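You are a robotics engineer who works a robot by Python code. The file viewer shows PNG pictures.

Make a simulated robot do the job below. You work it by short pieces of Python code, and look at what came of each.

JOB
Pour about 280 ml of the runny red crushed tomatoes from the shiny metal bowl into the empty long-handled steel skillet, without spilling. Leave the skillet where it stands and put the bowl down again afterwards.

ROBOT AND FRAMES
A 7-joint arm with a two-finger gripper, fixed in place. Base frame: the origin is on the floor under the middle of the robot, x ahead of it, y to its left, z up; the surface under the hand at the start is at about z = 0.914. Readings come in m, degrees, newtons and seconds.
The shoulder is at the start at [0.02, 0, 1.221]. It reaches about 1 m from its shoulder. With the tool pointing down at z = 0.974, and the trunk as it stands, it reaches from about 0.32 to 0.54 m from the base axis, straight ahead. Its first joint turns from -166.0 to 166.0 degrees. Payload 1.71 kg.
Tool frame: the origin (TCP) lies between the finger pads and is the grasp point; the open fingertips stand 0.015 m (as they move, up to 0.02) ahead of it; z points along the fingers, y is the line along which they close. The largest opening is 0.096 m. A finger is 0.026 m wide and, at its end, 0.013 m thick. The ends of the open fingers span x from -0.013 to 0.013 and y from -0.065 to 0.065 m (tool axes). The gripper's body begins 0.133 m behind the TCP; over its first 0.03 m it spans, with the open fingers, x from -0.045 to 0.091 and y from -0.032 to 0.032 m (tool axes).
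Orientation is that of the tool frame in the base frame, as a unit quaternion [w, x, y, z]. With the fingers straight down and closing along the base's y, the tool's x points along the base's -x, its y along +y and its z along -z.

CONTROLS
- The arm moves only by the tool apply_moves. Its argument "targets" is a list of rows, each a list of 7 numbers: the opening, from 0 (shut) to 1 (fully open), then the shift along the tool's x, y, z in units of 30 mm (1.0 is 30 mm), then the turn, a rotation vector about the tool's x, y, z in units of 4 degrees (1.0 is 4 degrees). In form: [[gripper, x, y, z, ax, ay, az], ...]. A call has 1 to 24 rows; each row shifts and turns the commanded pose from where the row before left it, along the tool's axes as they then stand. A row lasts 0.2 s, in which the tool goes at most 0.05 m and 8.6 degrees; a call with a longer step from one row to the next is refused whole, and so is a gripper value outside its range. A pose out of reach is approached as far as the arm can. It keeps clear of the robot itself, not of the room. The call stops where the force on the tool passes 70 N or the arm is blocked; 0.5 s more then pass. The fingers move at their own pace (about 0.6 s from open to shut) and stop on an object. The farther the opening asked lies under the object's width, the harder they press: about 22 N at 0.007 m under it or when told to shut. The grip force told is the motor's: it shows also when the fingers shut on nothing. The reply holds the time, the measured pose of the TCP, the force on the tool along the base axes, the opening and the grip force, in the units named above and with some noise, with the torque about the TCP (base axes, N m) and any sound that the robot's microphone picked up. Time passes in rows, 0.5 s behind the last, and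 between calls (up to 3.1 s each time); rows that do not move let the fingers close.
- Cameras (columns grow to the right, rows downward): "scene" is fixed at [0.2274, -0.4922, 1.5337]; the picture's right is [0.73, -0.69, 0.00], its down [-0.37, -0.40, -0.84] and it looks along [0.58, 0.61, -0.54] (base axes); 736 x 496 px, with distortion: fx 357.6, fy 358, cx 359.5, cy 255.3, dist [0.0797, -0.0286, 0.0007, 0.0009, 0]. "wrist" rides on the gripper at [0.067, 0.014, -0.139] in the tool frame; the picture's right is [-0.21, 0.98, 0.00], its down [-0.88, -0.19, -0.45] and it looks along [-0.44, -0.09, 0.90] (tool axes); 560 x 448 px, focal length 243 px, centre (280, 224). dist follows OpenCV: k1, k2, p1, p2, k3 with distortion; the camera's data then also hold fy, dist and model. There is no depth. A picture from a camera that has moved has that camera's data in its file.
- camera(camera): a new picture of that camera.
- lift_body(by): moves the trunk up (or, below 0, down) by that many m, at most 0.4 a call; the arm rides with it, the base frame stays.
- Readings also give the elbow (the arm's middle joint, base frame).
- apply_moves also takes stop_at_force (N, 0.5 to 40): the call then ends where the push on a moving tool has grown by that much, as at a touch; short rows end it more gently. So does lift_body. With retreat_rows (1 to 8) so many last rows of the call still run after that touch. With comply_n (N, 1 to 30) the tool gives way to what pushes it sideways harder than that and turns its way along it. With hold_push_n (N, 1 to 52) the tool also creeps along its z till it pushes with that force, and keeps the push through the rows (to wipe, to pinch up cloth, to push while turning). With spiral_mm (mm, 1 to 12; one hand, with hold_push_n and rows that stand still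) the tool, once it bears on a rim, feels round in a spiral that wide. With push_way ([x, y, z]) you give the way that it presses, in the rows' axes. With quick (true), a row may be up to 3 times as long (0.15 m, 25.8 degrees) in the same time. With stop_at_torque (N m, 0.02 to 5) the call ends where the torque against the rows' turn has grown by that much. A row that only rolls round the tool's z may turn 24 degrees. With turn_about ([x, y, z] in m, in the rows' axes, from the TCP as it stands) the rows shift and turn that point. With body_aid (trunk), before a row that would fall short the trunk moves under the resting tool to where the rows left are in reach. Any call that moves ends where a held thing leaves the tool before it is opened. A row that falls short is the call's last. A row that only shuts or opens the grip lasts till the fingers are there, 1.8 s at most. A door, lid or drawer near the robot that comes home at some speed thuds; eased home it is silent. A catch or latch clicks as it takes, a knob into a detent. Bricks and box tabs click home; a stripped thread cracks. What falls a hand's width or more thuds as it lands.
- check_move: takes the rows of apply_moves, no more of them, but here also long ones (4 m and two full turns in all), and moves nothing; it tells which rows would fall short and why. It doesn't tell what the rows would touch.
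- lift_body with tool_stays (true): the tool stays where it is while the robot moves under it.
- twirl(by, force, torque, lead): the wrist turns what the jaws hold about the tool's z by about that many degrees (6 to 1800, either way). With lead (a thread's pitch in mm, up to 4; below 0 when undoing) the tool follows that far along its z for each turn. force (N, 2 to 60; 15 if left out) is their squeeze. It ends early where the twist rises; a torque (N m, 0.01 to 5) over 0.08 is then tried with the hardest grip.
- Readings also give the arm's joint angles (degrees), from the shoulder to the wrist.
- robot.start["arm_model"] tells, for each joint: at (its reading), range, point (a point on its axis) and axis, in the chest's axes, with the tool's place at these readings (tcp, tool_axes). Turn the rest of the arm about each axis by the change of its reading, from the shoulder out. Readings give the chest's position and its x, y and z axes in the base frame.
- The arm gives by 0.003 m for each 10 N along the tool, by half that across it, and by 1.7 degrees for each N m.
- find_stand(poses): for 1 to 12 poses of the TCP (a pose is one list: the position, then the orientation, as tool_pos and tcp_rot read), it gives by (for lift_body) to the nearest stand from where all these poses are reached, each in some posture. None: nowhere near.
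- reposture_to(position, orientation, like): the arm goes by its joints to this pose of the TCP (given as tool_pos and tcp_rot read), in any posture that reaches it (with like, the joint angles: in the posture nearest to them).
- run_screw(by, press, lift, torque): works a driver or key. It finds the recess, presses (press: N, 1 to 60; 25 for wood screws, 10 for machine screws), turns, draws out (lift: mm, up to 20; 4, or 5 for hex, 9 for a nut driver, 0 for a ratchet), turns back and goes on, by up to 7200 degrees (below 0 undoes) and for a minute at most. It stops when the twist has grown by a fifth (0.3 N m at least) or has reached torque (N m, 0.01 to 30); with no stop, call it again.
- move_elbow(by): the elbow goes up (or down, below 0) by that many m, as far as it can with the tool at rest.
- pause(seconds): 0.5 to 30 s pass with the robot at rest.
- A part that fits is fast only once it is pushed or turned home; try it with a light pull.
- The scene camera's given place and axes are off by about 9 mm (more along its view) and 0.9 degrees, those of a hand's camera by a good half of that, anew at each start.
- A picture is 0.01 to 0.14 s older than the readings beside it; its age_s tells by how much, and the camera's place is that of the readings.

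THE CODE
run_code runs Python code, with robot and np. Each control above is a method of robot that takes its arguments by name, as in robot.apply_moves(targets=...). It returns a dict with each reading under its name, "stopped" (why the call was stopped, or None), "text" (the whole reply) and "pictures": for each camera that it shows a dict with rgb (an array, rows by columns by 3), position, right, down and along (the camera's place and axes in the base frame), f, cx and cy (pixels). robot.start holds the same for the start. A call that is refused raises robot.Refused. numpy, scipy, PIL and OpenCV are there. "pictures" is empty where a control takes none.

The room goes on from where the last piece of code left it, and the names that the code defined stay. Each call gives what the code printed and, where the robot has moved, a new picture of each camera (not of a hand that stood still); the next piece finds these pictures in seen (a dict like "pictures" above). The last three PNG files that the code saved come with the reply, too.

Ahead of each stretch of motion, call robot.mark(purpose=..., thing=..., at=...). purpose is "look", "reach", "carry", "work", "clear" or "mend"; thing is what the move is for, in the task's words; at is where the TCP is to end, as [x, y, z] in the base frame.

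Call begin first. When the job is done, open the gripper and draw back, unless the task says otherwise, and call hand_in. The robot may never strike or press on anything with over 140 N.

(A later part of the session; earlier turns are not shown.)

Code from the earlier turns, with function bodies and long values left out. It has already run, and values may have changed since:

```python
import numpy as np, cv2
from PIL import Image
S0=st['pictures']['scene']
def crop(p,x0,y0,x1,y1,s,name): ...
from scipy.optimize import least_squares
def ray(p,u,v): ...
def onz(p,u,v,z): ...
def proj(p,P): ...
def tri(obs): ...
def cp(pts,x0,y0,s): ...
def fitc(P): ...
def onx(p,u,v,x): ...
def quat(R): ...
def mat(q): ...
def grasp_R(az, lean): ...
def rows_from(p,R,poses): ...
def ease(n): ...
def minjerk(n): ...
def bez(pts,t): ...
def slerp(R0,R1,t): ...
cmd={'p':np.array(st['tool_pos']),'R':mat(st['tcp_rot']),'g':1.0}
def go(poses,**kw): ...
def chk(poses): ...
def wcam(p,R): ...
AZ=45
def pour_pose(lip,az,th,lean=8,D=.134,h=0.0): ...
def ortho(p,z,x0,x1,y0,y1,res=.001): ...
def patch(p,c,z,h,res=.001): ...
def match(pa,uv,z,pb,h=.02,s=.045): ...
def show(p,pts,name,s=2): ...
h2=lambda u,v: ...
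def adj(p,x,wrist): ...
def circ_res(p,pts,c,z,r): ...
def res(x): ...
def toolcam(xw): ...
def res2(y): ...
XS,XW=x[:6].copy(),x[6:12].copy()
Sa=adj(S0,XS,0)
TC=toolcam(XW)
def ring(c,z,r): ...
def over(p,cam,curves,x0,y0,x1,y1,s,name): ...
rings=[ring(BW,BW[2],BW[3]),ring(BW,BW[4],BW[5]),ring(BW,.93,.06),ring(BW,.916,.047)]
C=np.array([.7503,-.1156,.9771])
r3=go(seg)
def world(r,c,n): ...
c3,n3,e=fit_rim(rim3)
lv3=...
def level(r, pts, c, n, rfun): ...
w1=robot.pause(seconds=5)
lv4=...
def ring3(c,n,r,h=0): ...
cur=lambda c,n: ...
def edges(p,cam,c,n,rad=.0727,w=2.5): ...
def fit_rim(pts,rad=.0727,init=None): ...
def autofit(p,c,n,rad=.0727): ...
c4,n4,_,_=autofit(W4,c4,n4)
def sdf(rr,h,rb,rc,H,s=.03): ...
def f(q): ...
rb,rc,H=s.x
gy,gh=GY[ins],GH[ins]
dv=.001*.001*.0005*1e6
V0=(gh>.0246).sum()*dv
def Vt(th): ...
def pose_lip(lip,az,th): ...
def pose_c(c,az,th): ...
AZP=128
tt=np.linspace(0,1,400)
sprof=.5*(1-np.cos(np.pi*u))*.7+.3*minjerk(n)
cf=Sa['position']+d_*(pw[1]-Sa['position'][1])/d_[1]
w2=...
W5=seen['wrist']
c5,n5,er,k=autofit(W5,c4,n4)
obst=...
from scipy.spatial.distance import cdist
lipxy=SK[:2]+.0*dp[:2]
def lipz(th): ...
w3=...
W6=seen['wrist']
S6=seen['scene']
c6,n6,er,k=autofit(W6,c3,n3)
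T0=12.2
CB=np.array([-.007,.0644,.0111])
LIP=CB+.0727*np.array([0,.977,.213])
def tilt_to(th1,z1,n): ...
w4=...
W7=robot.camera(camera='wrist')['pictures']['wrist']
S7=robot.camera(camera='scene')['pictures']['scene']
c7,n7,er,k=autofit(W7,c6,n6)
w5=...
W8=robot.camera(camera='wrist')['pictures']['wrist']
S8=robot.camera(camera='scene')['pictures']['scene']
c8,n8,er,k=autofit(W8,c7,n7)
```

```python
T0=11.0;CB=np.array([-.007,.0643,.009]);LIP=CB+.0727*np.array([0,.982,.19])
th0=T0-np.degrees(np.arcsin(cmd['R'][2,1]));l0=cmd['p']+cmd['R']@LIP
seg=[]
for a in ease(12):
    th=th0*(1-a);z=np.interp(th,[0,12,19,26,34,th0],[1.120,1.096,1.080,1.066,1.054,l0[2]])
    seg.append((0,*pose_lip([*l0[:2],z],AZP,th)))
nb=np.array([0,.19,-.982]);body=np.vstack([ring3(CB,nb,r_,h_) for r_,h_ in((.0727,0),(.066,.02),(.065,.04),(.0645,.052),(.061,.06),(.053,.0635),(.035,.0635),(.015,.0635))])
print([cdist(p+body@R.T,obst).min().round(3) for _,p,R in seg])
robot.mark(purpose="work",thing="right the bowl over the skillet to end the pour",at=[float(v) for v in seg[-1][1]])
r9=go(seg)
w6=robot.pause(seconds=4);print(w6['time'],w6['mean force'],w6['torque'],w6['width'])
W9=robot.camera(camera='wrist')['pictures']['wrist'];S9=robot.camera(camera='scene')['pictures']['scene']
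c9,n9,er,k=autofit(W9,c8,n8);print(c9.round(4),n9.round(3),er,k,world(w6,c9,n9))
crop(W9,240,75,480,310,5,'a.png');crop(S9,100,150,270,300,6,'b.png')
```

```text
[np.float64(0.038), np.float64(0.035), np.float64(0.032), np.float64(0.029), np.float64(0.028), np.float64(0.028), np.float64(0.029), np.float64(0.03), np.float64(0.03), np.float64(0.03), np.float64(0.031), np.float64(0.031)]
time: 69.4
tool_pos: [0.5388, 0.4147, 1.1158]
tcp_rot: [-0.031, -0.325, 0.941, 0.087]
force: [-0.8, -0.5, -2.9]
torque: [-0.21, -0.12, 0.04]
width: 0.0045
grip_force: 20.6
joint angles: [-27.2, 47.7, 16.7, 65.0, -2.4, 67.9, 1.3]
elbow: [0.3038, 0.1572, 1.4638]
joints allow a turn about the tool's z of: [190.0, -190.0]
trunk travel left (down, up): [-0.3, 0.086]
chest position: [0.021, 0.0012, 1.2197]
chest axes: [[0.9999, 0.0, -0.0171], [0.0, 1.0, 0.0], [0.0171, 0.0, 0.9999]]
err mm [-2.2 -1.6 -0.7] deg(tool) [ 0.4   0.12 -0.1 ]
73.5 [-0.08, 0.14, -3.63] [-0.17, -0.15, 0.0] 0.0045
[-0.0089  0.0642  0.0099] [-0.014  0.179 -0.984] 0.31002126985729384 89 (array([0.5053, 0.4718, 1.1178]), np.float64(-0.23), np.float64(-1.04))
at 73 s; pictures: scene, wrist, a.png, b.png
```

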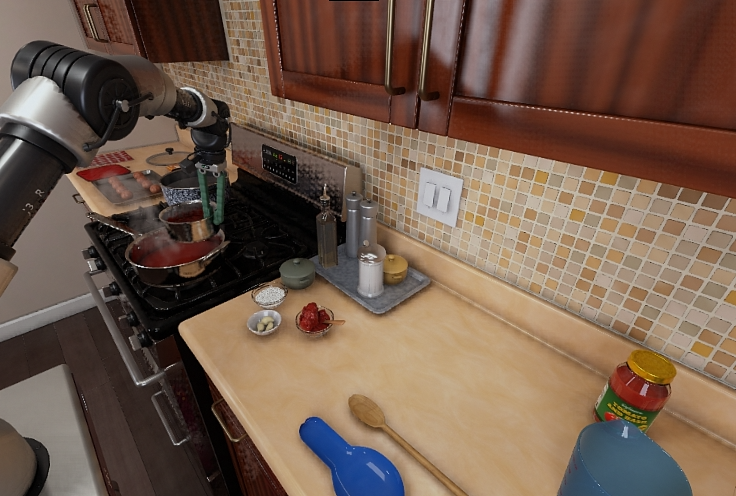

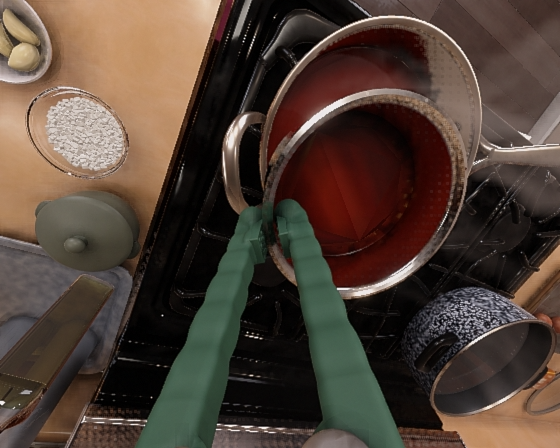

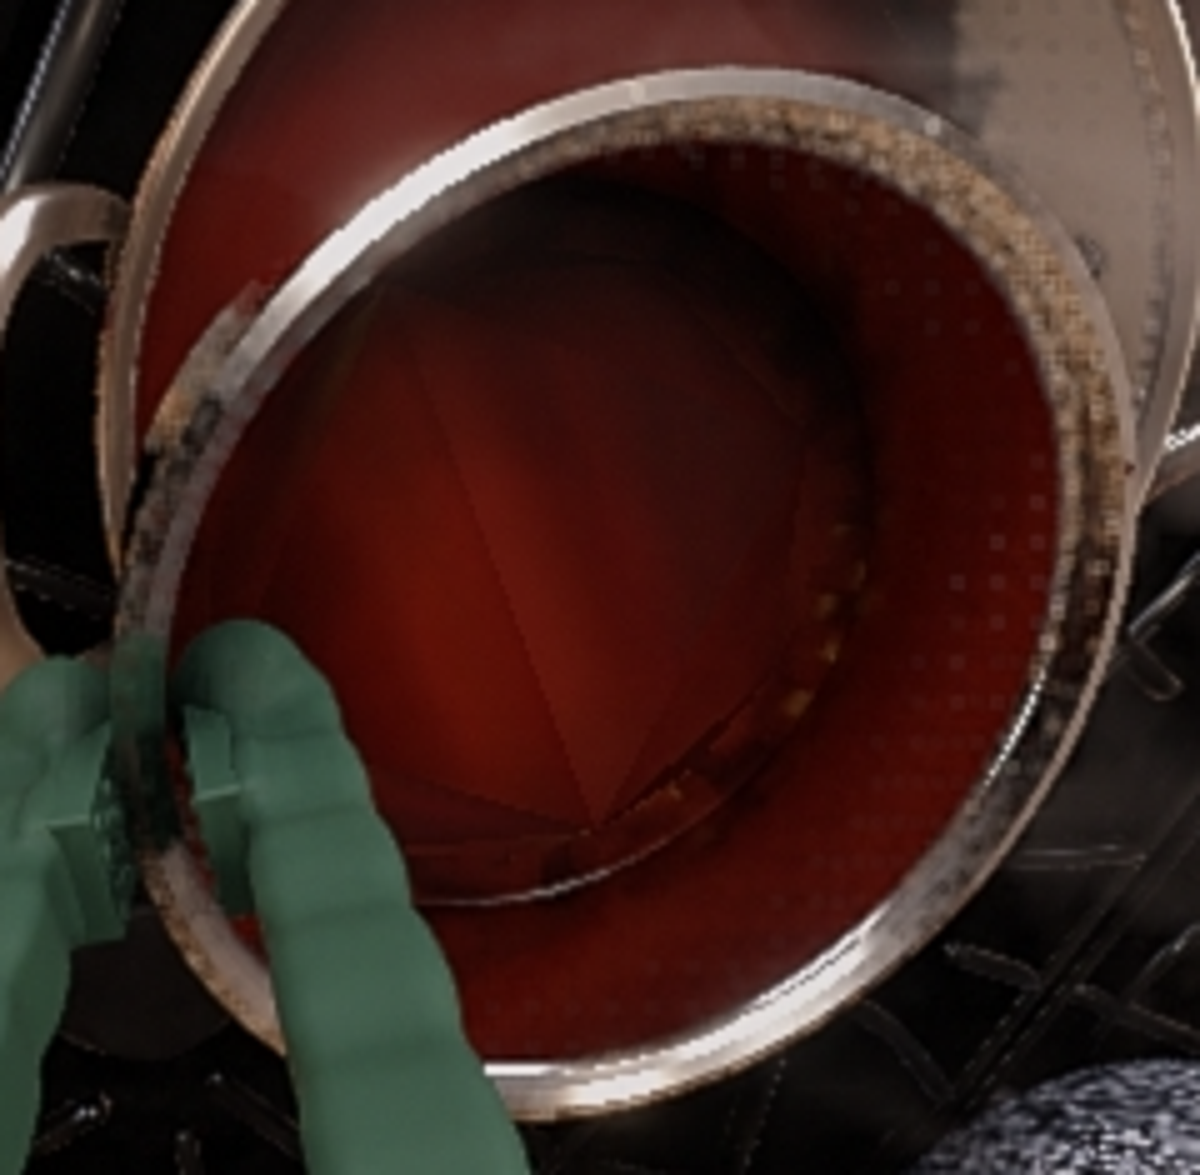

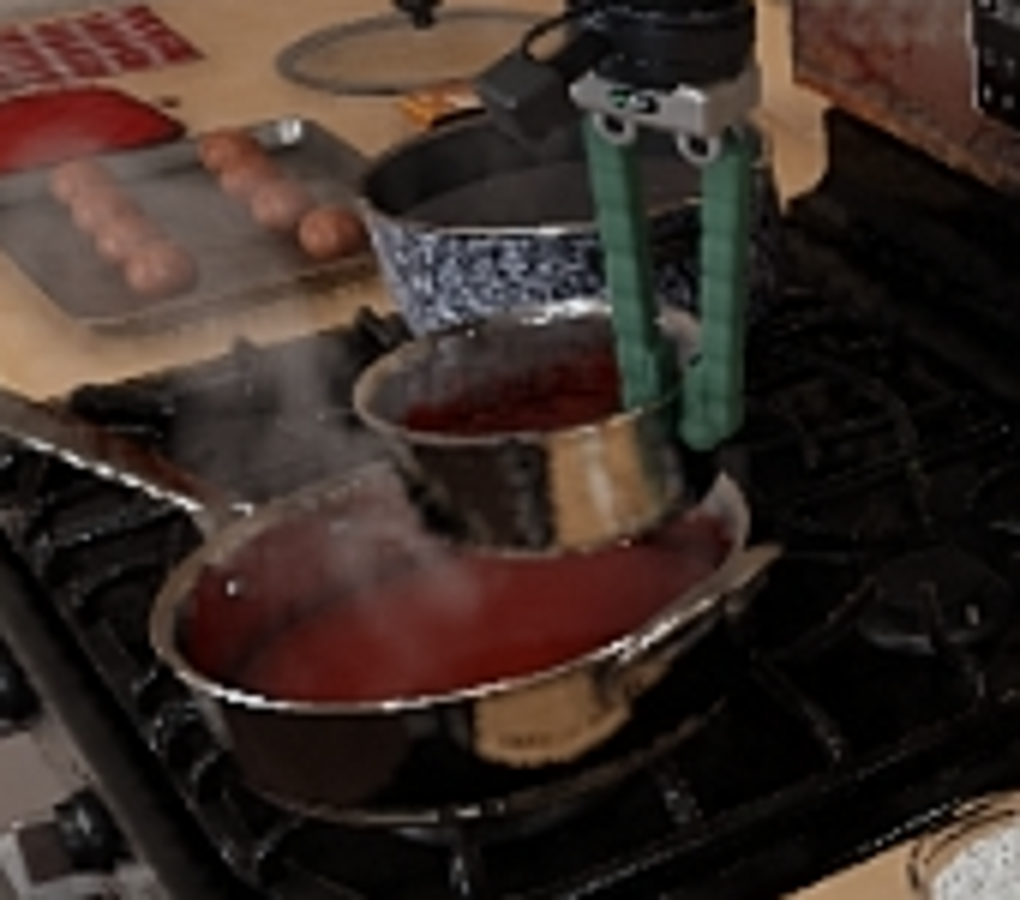

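```python
lv9=cp([(720,215),(815,300),(865,410),(874,520),(850,635),(790,735),(700,820),(610,875),(520,900),(440,903)],240,75,5)
Lv=level(w6,lv9,c9,n9,lambda h:rb+.03*(H-h)-.0013);hd=np.median(Lv[:,3]);print(Lv[:,3].round(4))
poured=V0-(gh>hd).sum()*dv;print('poured by level',round(poured),'grams',round((6.59-3.65)/9.81*1e3))
if 255<poured<310:
    cs2=cmd['p']+cmd['R']@CB
    ce2=np.r_[C[:2]+[.001,0],C[2]+.010]
    ctrl=[cs2,[.53,.25,1.13],[.51,-.03,1.10],ce2+[-.06,-.003,.075],ce2]
    pp=np.array([bez(ctrl,t) for t in tt]);L=np.r_[0,np.cumsum(np.linalg.norm(np.diff(pp,axis=0),axis=1))]
    back=[(0,*pose_c(bez(ctrl,np.interp(s_*L[-1],L,tt)),AZP+(AZ-AZP)*s_,0)) for s_ in sprof]
    WR=np.array([p-.27*R[:,2] for _,p,R in back]);clr=np.hypot(np.maximum(cf[0]-WR[:,0],0),np.maximum(cf[2]-WR[:,2],0))
    steps=np.linalg.norm(np.diff([cmd['p']]+[p for _,p,_ in back],axis=0),axis=1);print(clr.min(),steps.max())
    print(np.array([p+R@CB for _,p,R in back])[::2].round(3))
    if clr[WR[:,1]<.3].min()>.075 and steps.max()<.05:
        robot.mark(purpose="carry",thing="shiny metal bowl",at=[float(v) for v in back[-1][1]-[0,0,.01]])
        r10=go(back)
```

```text
[0.0456 0.0432 0.0419 0.041  0.0401 0.0412 0.0431 0.0437 0.0456 0.0479]
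poured by level 237 grams 300
at 73 s; pictures: none, as the robot has not moved
```

```python
def avg(n=6):
    ps=[robot.camera(camera='wrist')['pictures']['wrist'] for _ in range(n)]
    p=dict(ps[-1]);p['rgb']=np.mean([q['rgb'] for q in ps],0);return p
def enh(p,x0,y0,x1,y1,s,name,gain=2.6):
    a=np.clip(np.asarray(p['rgb'],float)[y0:y1,x0:x1]/255*gain,0,1)**.7*255
    Image.fromarray(a.astype(np.uint8)).resize(((x1-x0)*s,(y1-y0)*s),Image.BICUBIC).save(name)
W9b=avg()
enh(W9b,260,90,440,290,6,'a.png');enh(W5,260,90,440,290,6,'b.png',2);enh(W8,260,90,480,290,5,'c.png',2)
```

```text
at 73 s; pictures: a.png, b.png, c.png
```

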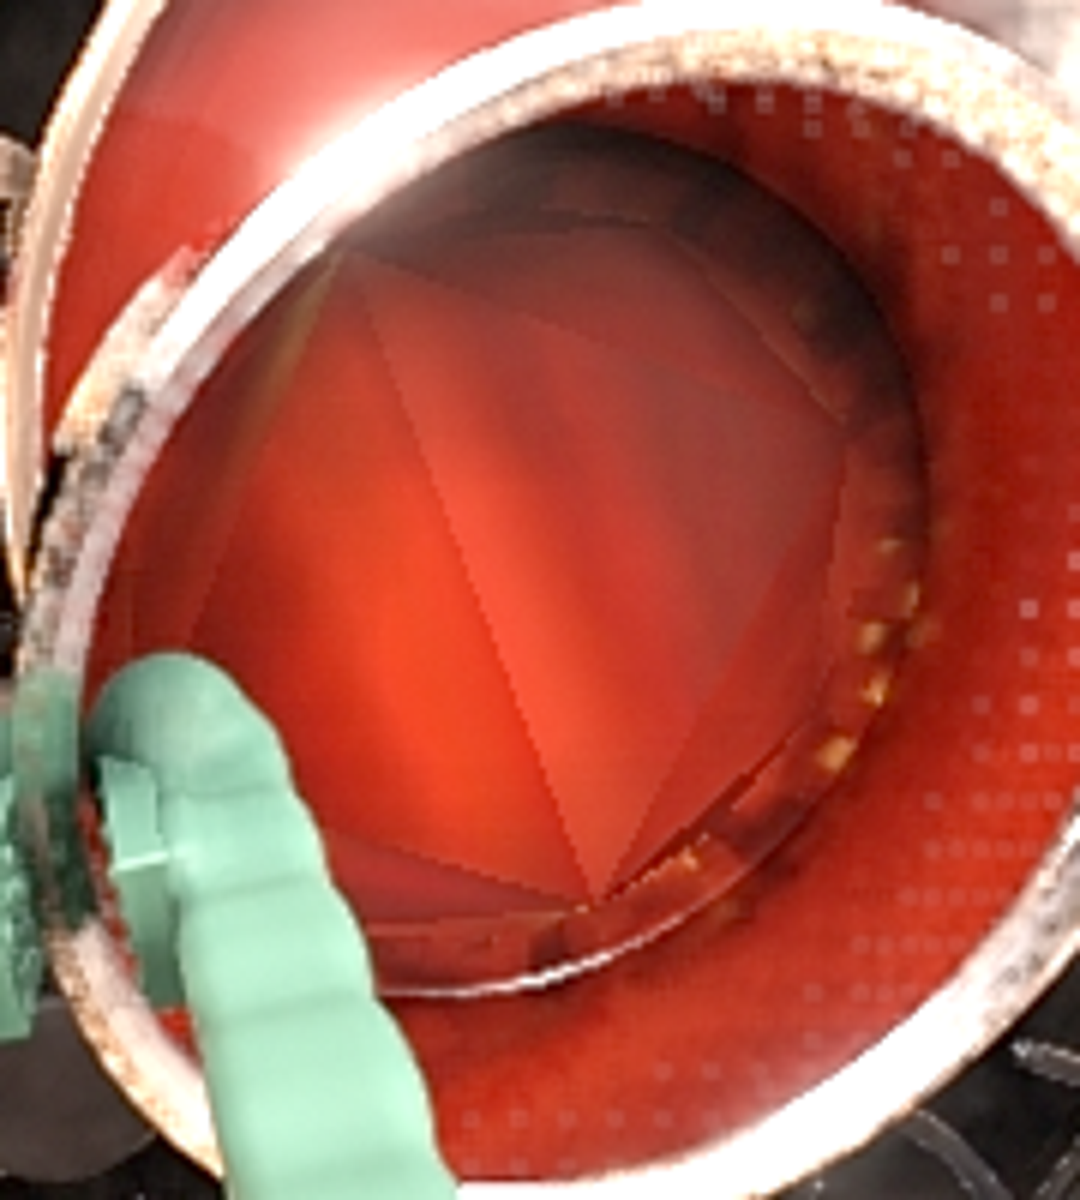

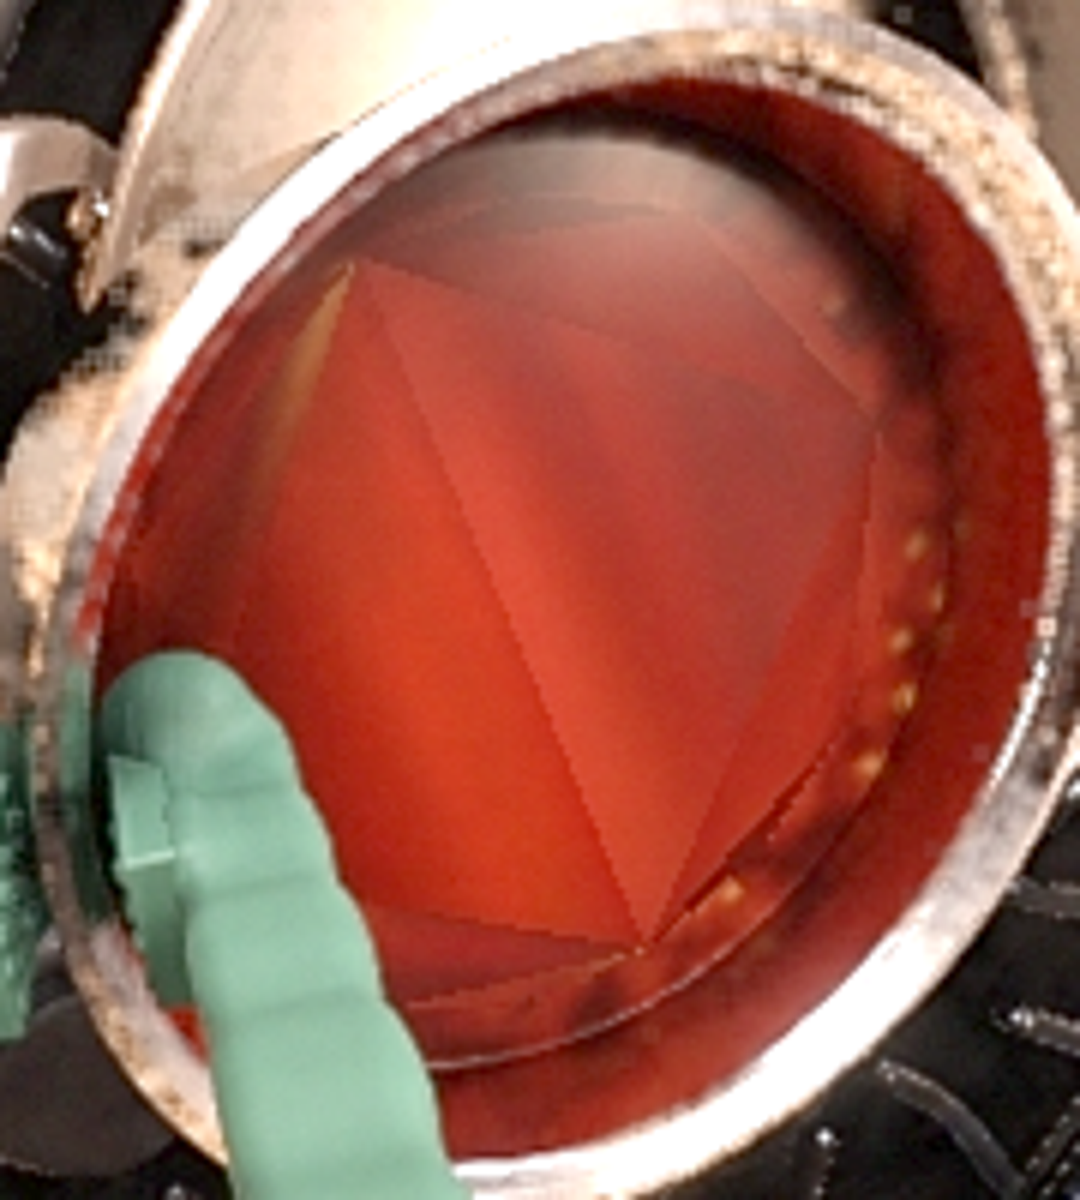

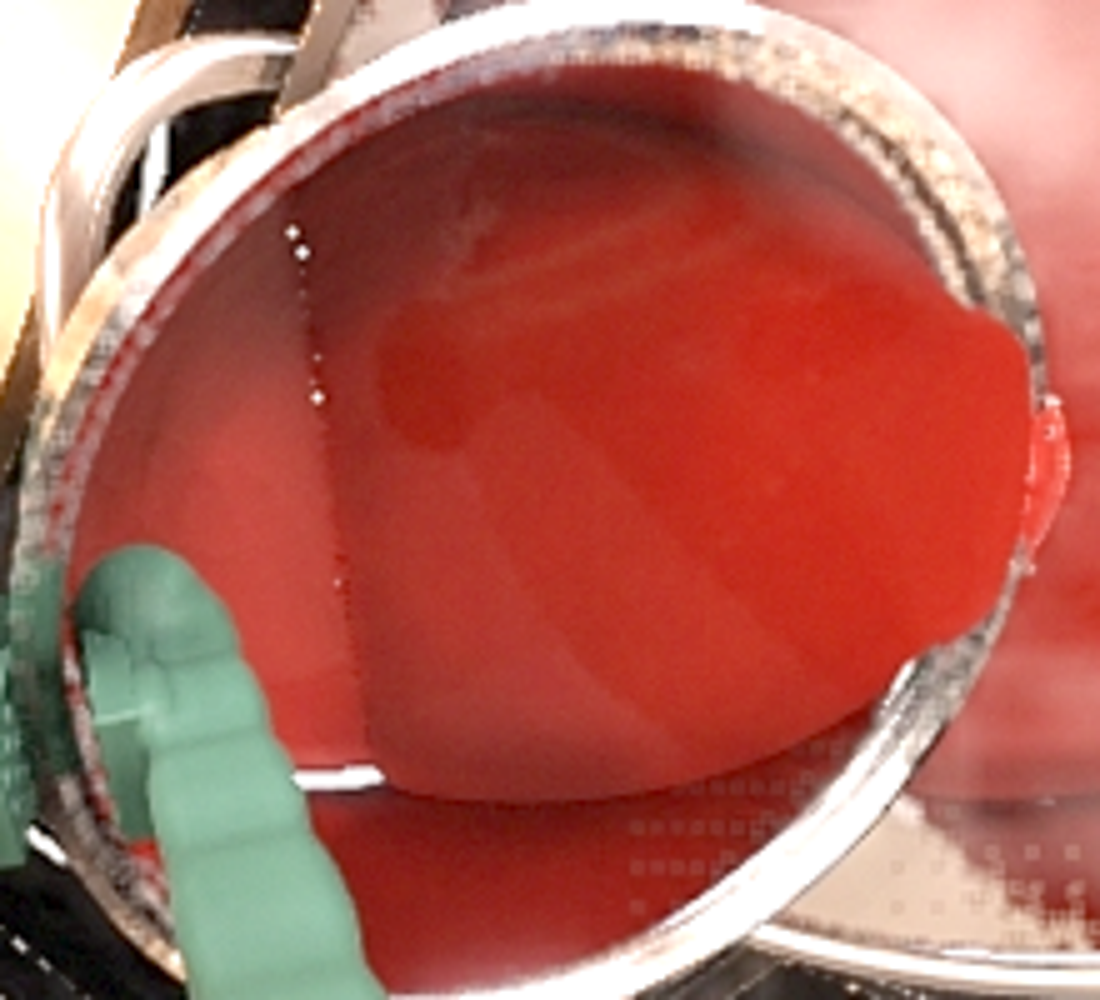

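```python
e9=cp([(570,121),(650,130),(740,172),(820,232),(880,305),(918,400),(932,510),(920,620),(880,715),(820,800),(750,872),(680,925),(600,965),(520,987),(440,995),(390,992)],260,90,6)
e5=cp([(590,95),(680,118),(770,165),(850,235),(915,330),(948,440),(952,560),(930,680),(880,790),(810,880),(730,955),(650,1007),(560,1045),(480,1065),(440,1068)],260,90,6)
def circ_plane(pts,up,rad,c,n,free_n=False):
    D=np.array([ray(TC,u,v) for u,v in pts])
    def f(q):
        nn=up if not free_n else (up+[q[3],q[4],0])/np.linalg.norm(up+[q[3],q[4],0])
        t=((q[:3]-TC['position'])@nn)/(D@nn);P=TC['position']+t[:,None]*D
        return (np.linalg.norm(P-q[:3],axis=1)-rad)/t*TC['f']
    s=least_squares(f,np.r_[c-.03*n,[0,0] if free_n else []],x_scale=.01);d=s.x[:3]-c;h=-d@n
    return 'depth',round(h,4),'off',(d+h*n).round(4),'res',s.fun.std().round(2),s.x[3:].round(3)
for nm,pts,rr,c,n,rads in(('W3',lv3,r3,c3,n3,[.0644]),('W4',lv4,w1,c4,n4,[.0644]),('W5',e5,w2,c5,n5,[.0644]),('W9',e9,w6,c9,n9,[.0644,.0635,.0625,.0615])):
    up=mat(rr['tcp_rot']).T@[0,0,1]
    for rad in rads: print(nm,rad,circ_plane(pts,up,rad,c,n),circ_plane(pts,up,rad,c,n,True))
# floor line in W8, W7: lies in the level plane through the lip
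for nm,pts,rr,c,n in(('W8',cp([(293,232),(317,398),(340,583),(368,750)],260,90,5),w5,c8,n8),('W7',cp([(270,320),(297,470),(320,600),(335,720)],240,60,4),w4,c7,n7)):
    up=mat(rr['tcp_rot']).T@[0,0,1];e=-(up-(up@n)*n);e/=np.linalg.norm(e)
    for head in(.001,.003):
        lp=c+.0675*e+.001*n+head*up;o=[]
        for u,v in pts:
            d=ray(TC,u,v);P=TC['position']+d*((lp-TC['position'])@up)/(d@up);o.append((round(-(P-c)@n,4),round((P-c)@e,4)))
        print(nm,head,np.array(o).tolist())
```

```text
W3 0.0644 ('depth', np.float64(0.0238), 'off', array([-0.0003,  0.    ,  0.    ]), 'res', np.float64(0.4), array([], dtype=float64)) ('depth', np.float64(0.0233), 'off', array([-0.0012,  0.0009,  0.0002]), 'res', np.float64(0.29), array([-0.021,  0.021]))
W4 0.0644 ('depth', np.float64(0.0228), 'off', array([ 0.0003, -0.0008, -0.0002]), 'res', np.float64(0.54), array([], dtype=float64)) ('depth', np.float64(0.0234), 'off', array([ 0.0008, -0.0006, -0.0002]), 'res', np.float64(0.52), array([ 0.019, -0.006]))
W5 0.0644 ('depth', np.float64(0.025), 'off', array([-0.0002,  0.0003,  0.0001]), 'res', np.float64(0.68), array([], dtype=float64)) ('depth', np.float64(0.0237), 'off', array([ 0.0032, -0.0079, -0.0026]), 'res', np.float64(0.15), array([ 0.015, -0.137]))
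W9 0.0644 ('depth', np.float64(0.0529), 'off', array([-0.0046,  0.0081,  0.0015]), 'res', np.float64(0.62), array([], dtype=float64)) ('depth', np.float64(0.0503), 'off', array([-0.0019,  0.0007,  0.0002]), 'res', np.float64(0.29), array([-0.002, -0.132]))
W9 0.0635 ('depth', np.float64(0.0502), 'off', array([-0.0035,  0.007 ,  0.0013]), 'res', np.float64(0.62), array([], dtype=float64)) ('depth', np.float64(0.0476), 'off', array([-0.0008, -0.0002, -0.    ]), 'res', np.float64(0.29), array([-0.002, -0.132]))
W9 0.0625 ('depth', np.float64(0.0472), 'off', array([-0.0022,  0.0058,  0.0011]), 'res', np.float64(0.62), array([], dtype=float64)) ('depth', np.float64(0.0447), 'off', array([ 0.0005, -0.0013, -0.0002]), 'res', np.float64(0.29), array([-0.002, -0.132]))
W9 0.0615 ('depth', np.float64(0.0442), 'off', array([-0.0009,  0.0046,  0.0009]), 'res', np.float64(0.62), array([], dtype=float64)) ('depth', np.float64(0.0417), 'off', array([ 0.0017, -0.0024, -0.0005]), 'res', np.float64(0.29), array([-0.002, -0.132]))
W8 0.001 [[0.0655, -0.0078], [0.065, -0.0072], [0.0649, -0.0071], [0.0637, -0.0058]]
W8 0.003 [[0.0634, -0.0084], [0.0629, -0.0079], [0.0628, -0.0078], [0.0617, -0.0065]]
W7 0.001 [[0.0658, -0.0171], [0.0649, -0.0159], [0.064, -0.0148], [0.064, -0.0149]]
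W7 0.003 [[0.0638, -0.0177], [0.0628, -0.0165], [0.0619, -0.0154], [0.062, -0.0155]]
at 73 s; pictures: none, as the robot has not moved
```

```python
cs2=cmd['p']+cmd['R']@CB
ce2=np.r_[C[:2]+[.001,0],C[2]+.010]
ctrl=[cs2,[.53,.25,1.13],[.51,-.03,1.10],ce2+[-.06,-.003,.075],ce2]
pp=np.array([bez(ctrl,t) for t in tt]);L=np.r_[0,np.cumsum(np.linalg.norm(np.diff(pp,axis=0),axis=1))]
back=[(0,*pose_c(bez(ctrl,np.interp(s_*L[-1],L,tt)),AZP+(AZ-AZP)*s_,0)) for s_ in sprof]
WR=np.array([p-.27*R[:,2] for _,p,R in back]);clr=np.hypot(np.maximum(cf[0]-WR[:,0],0),np.maximum(cf[2]-WR[:,2],0))
steps=np.linalg.norm(np.diff([cmd['p']]+[p for _,p,_ in back],axis=0),axis=1);print(clr.min(),steps.max())
print(np.array([p+R@CB for _,p,R in back])[::2].round(3))
if clr[WR[:,1]<.3].min()>.075 and steps.max()<.05:
    pdn=back[-1][1]-[0,0,.0135]
    robot.mark(purpose="carry",thing="shiny metal bowl",at=[float(v) for v in pdn])
    r10=go(back)
    if r10['stopped'] is None:
        r11=go([(0,bez([back[-1][1],pdn],t),back[-1][2]) for t in(.25,.5,.7,.87,1)],stop_at_force=4)
```

```text
0.10485051035017379 0.047378740368808014
[[ 0.507  0.469  1.12 ]
 [ 0.509  0.449  1.121]
 [ 0.512  0.407  1.122]
 [ 0.517  0.342  1.121]
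 [ 0.525  0.26   1.118]
 [ 0.539  0.167  1.11 ]
 [ 0.564  0.073  1.098]
 [ 0.603 -0.011  1.079]
 [ 0.654 -0.071  1.055]
 [ 0.703 -0.104  1.028]
 [ 0.736 -0.114  1.003]
 [ 0.75  -0.116  0.989]]
time: 79.3
tool_pos: [0.698, -0.1592, 0.9855]
tcp_rot: [0.036, 0.381, 0.92, 0.087]
force: [-0.3, -0.1, -4.2]
torque: [-0.18, 0.16, -0.01]
width: 0.0045
grip_force: 20.2
joint angles: [15.0, 56.1, -4.2, 69.4, 17.6, 49.9, 16.9]
elbow: [0.3631, -0.095, 1.4152]
joints allow a turn about the tool's z of: [170.0, -220.0]
trunk travel left (down, up): [-0.3, 0.086]
chest position: [0.021, 0.0012, 1.2197]
chest axes: [[0.9999, 0.0, -0.0171], [0.0, 1.0, 0.0], [0.0171, 0.0, 0.9999]]
err mm [-2.5 -2.7  1.8] deg(tool) [ 0.2   0.   -0.01]
time: 81.0
tool_pos: [0.6989, -0.1585, 0.9739]
tcp_rot: [0.036, 0.381, 0.92, 0.088]
force: [0.1, 0.6, -2.4]
torque: [-0.09, 0.19, -0.02]
width: 0.0045
grip_force: 20.4
joint angles: [15.2, 57.2, -4.0, 69.4, 17.8, 48.9, 16.5]
elbow: [0.3656, -0.0962, 1.4078]
joints allow a turn about the tool's z of: [170.0, -220.0]
trunk travel left (down, up): [-0.3, 0.086]
chest position: [0.0208, 0.0012, 1.2197]
chest axes: [[0.9999, 0.0, -0.0169], [0.0, 1.0, 0.0], [0.0169, 0.0, 0.9999]]
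stopped in row 5: the force on the tool changed by as much as was asked; the commanded pose now lies on the row's line, as far along as the tool got
err mm [-1.6 -2.   3.7] deg(tool) [ 0.09  0.05 -0.  ]
at 81 s; pictures: scene, wrist
```

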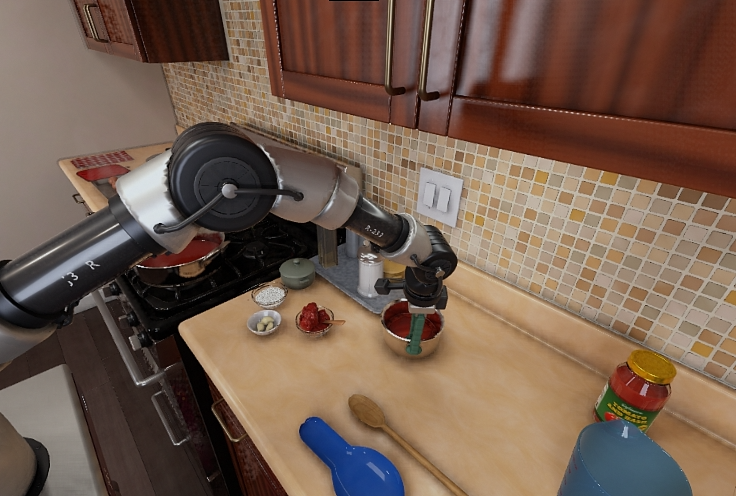

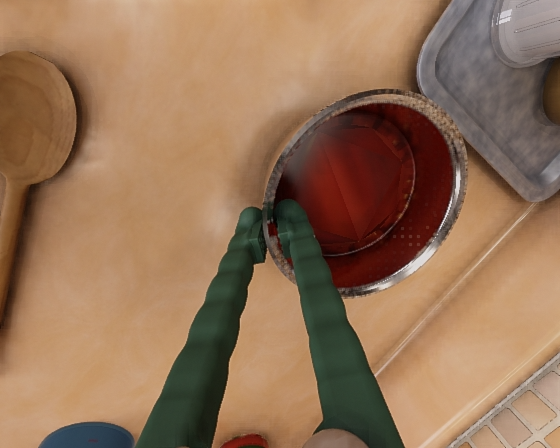

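```python
cmd['p']=cmd['p']+[0,0,.002]
p0=cmd['p']-[0,0,.001];Rr=cmd['R'];pend=np.array([.55,-.15,1.14]);Rend=grasp_R(55,5)
robot.mark(purpose="clear",thing="shiny metal bowl",at=[float(v) for v in pend])
r12=go([(0,p0,Rr),(.1,p0,Rr),(.2,p0,Rr),(.3,p0,Rr),(.3,p0,Rr)])
if r12['width']>.022:
    seg=[]
    for t in ease(11):
        p=bez([p0,p0-.09*Rr[:,2],p0-.11*Rr[:,2]+[-.03,0,0],pend],t)
        a=np.clip((t-.3)/.7,0,1);seg.append((.3+.7*a,p,slerp(Rr,Rend,a)))
    r13=go(seg)
    Sf=robot.camera(camera='scene')['pictures']['scene']
    over(Sf,Sa,rings[:1],340,250,490,390,6,'a.png');over(Sf,Sa,[ring([.4672,.5177],1.0122,.1268)],70,150,340,350,4,'b.png');crop(S0,70,150,340,350,4,'c.png')
```

```text
time: 82.8
tool_pos: [0.6994, -0.1584, 0.9709]
tcp_rot: [0.036, 0.379, 0.92, 0.087]
force: [-0.4, -0.6, -0.7]
mean force: [0.07, 0.09, 0.06]
torque: [-0.03, -0.03, -0.03]
width: 0.0282
grip_force: 0.1
joint angles: [15.1, 57.3, -4.0, 69.4, 17.7, 48.7, 16.5]
elbow: [0.3674, -0.0958, 1.4044]
joints allow a turn about the tool's z of: [170.0, -220.0]
trunk travel left (down, up): [-0.3, 0.086]
chest position: [0.0206, 0.0012, 1.2197]
chest axes: [[0.9999, 0.0, -0.0167], [0.0, 1.0, 0.0], [0.0167, 0.0, 0.9999]]
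err mm [-1.1 -1.9 -0.3] deg(tool) [ 0.19  0.02 -0.22]
time: 85.5
tool_pos: [0.546, -0.1507, 1.1407]
tcp_rot: [0.012, 0.3, 0.953, 0.039]
force: [-0.2, 0.3, -0.1]
torque: [0.0, -0.02, -0.03]
width: 0.0939
grip_force: 0.1
joint angles: [14.1, 27.2, -6.6, 96.8, 9.7, 54.5, 9.6]
elbow: [0.2301, -0.0594, 1.5608]
joints allow a turn about the tool's z of: [200.0, -240.0]
trunk travel left (down, up): [-0.3, 0.086]
chest position: [0.0205, 0.0013, 1.2197]
chest axes: [[0.9999, 0.0, -0.0166], [0.0, 1.0, -0.0001], [0.0166, 0.0001, 0.9999]]
err mm [-4.  -0.7  0.7] deg(tool) [ 0.32  0.03 -0.05]
at 85 s; pictures: scene, wrist, a.png, b.png, c.png
```

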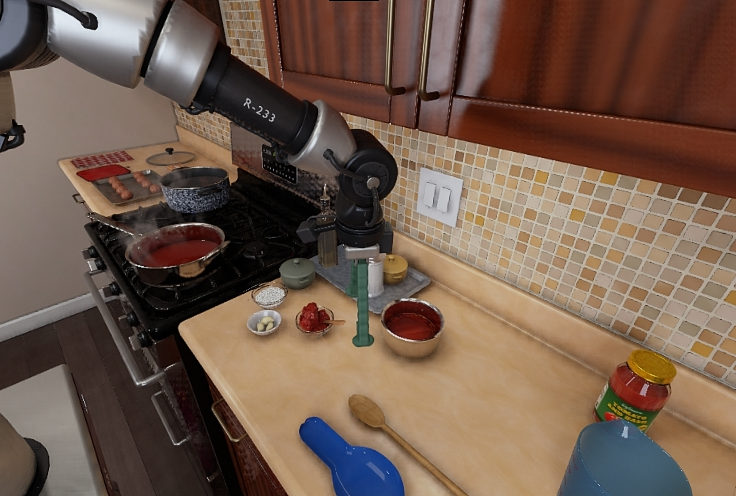

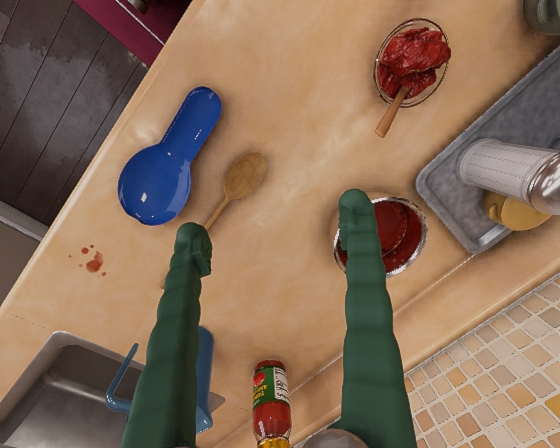

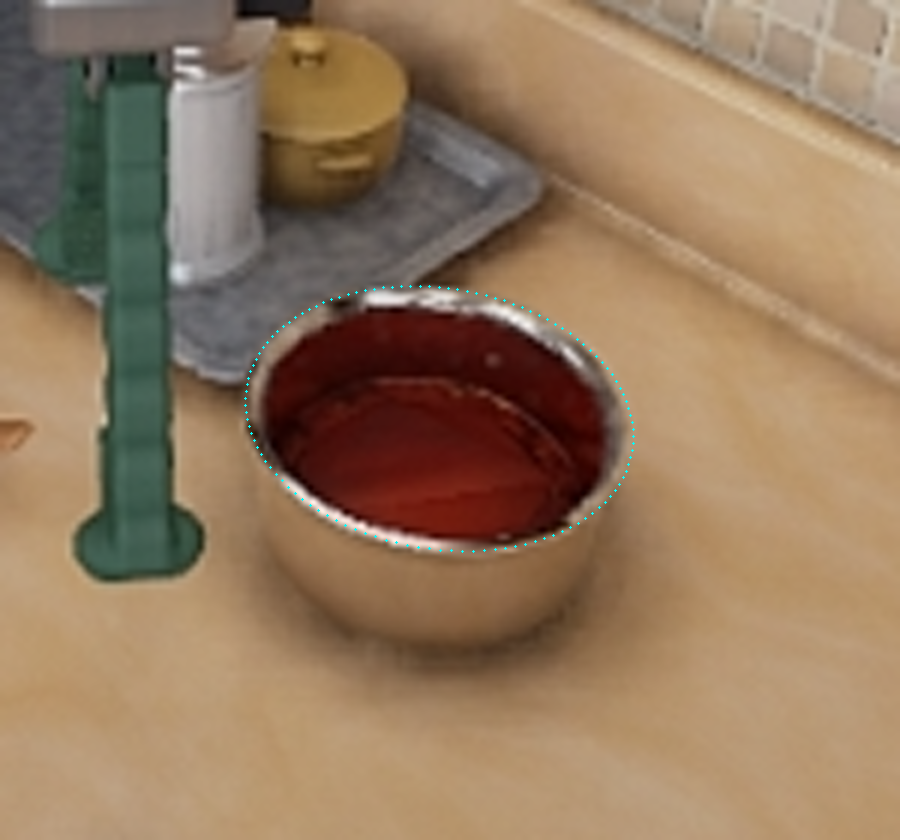

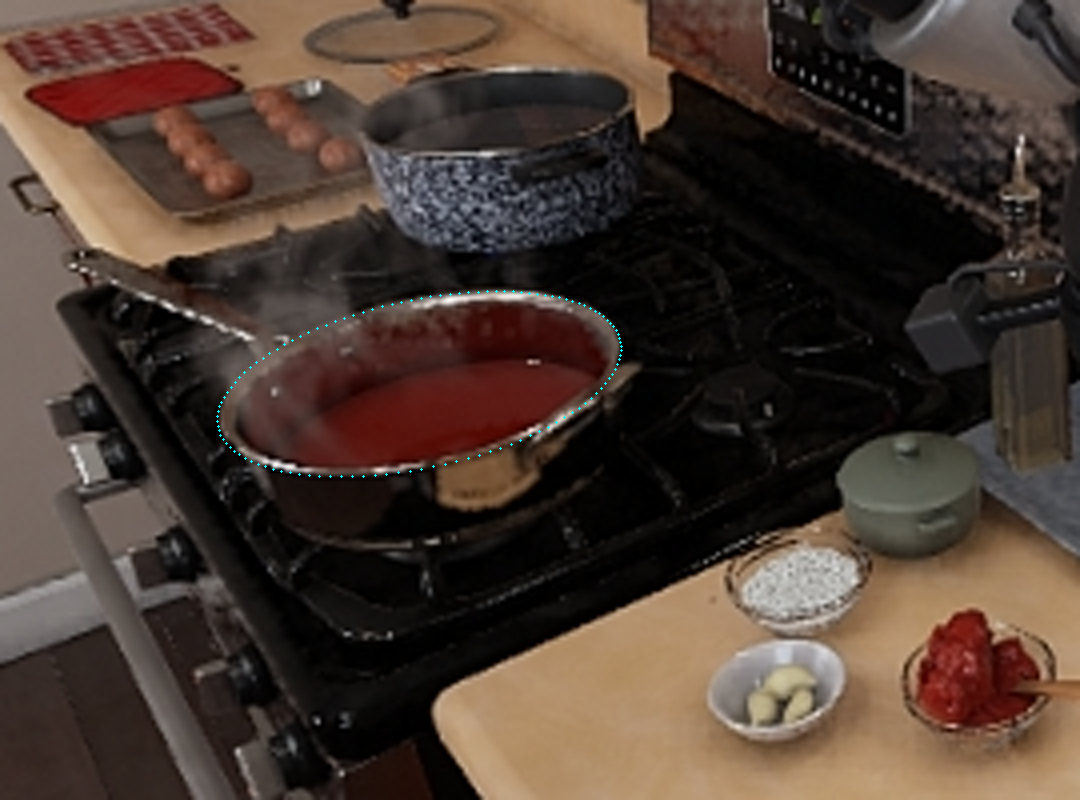

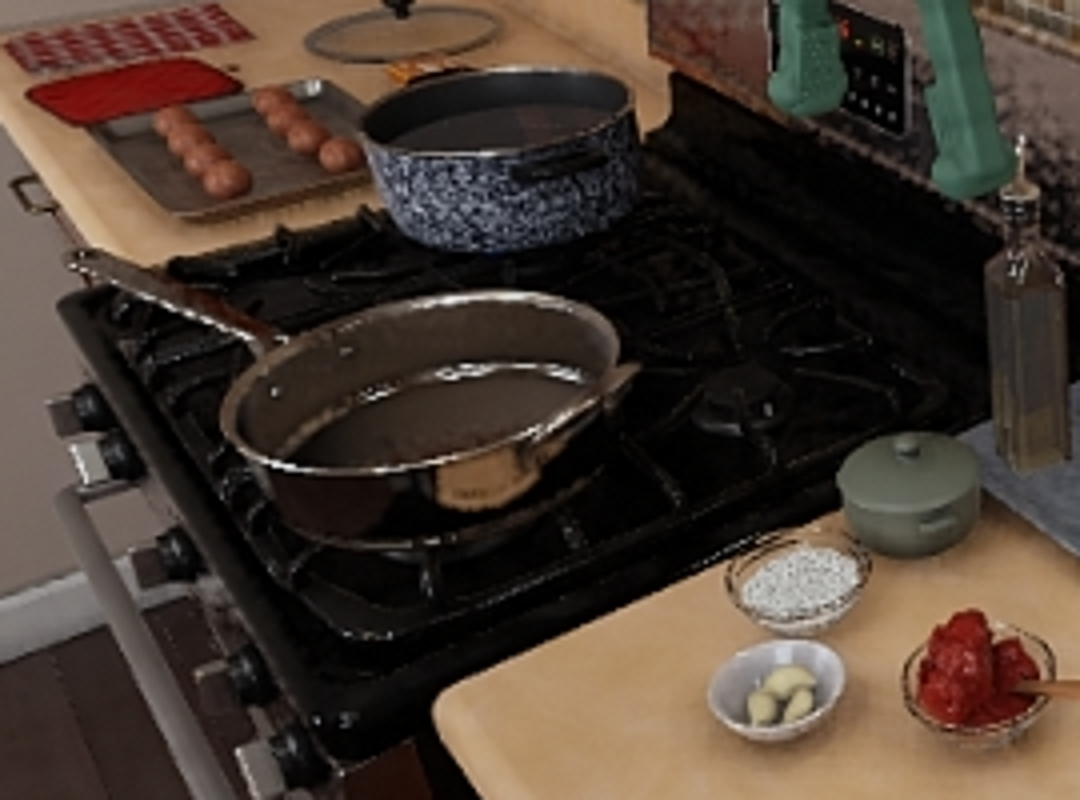

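```python
A=np.mean([robot.camera(camera='scene')['pictures']['scene']['rgb'] for _ in range(4)],0).astype(np.uint8)
im=np.hstack([S0['rgb'][275:335,215:290],A[275:335,215:290]]);Image.fromarray(im).resize((1500,600),Image.BICUBIC).save('a.png')
P=onz(Sa,247.8,299,.914);print(P,proj(adj(W9,XW,1),P))
crop(W9,60,60,220,220,5,'b.png')
```

```text
[0.53714088 0.27631428 0.914     ] [[144.049217   121.34288461]]
at 85 s; pictures: a.png, b.png
```

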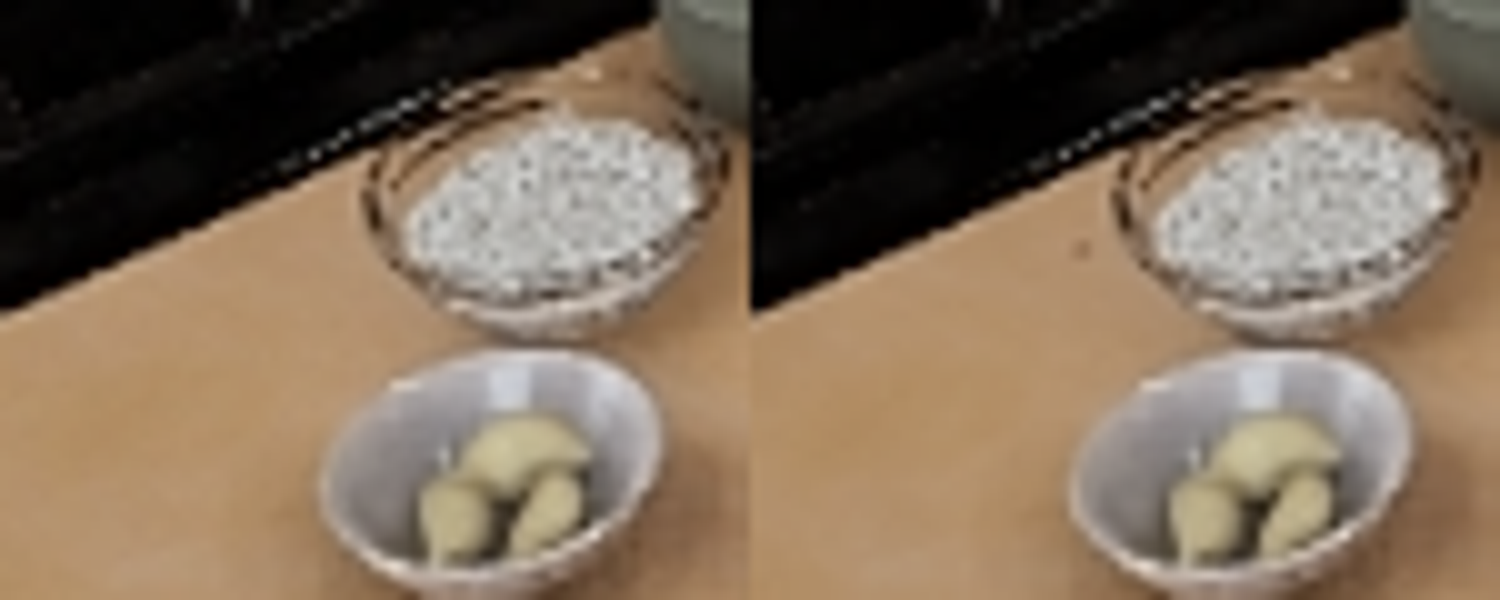

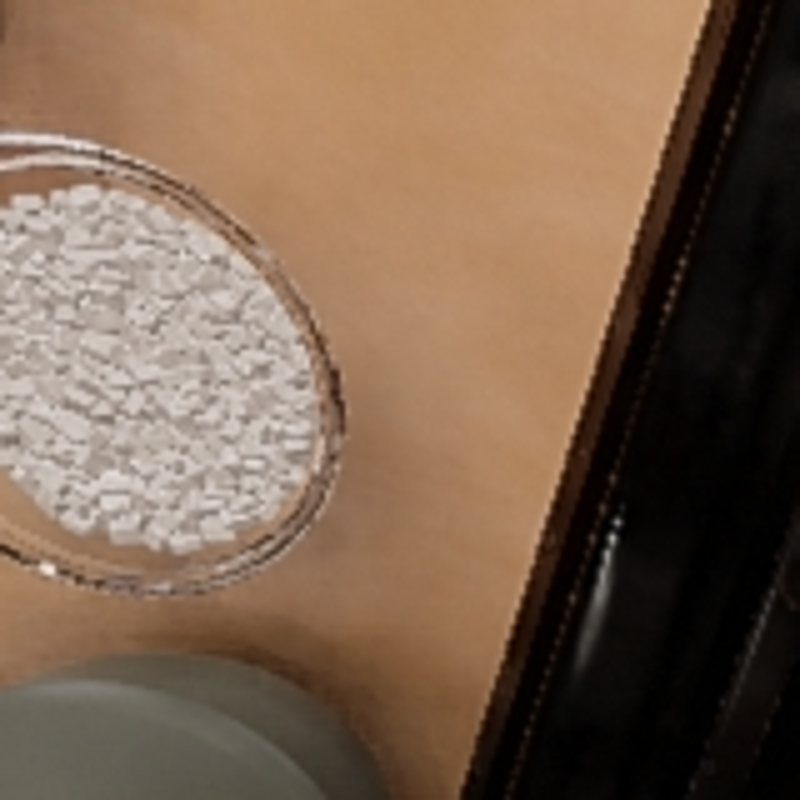

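Request:
hand_in()

```text
Handed in.
```

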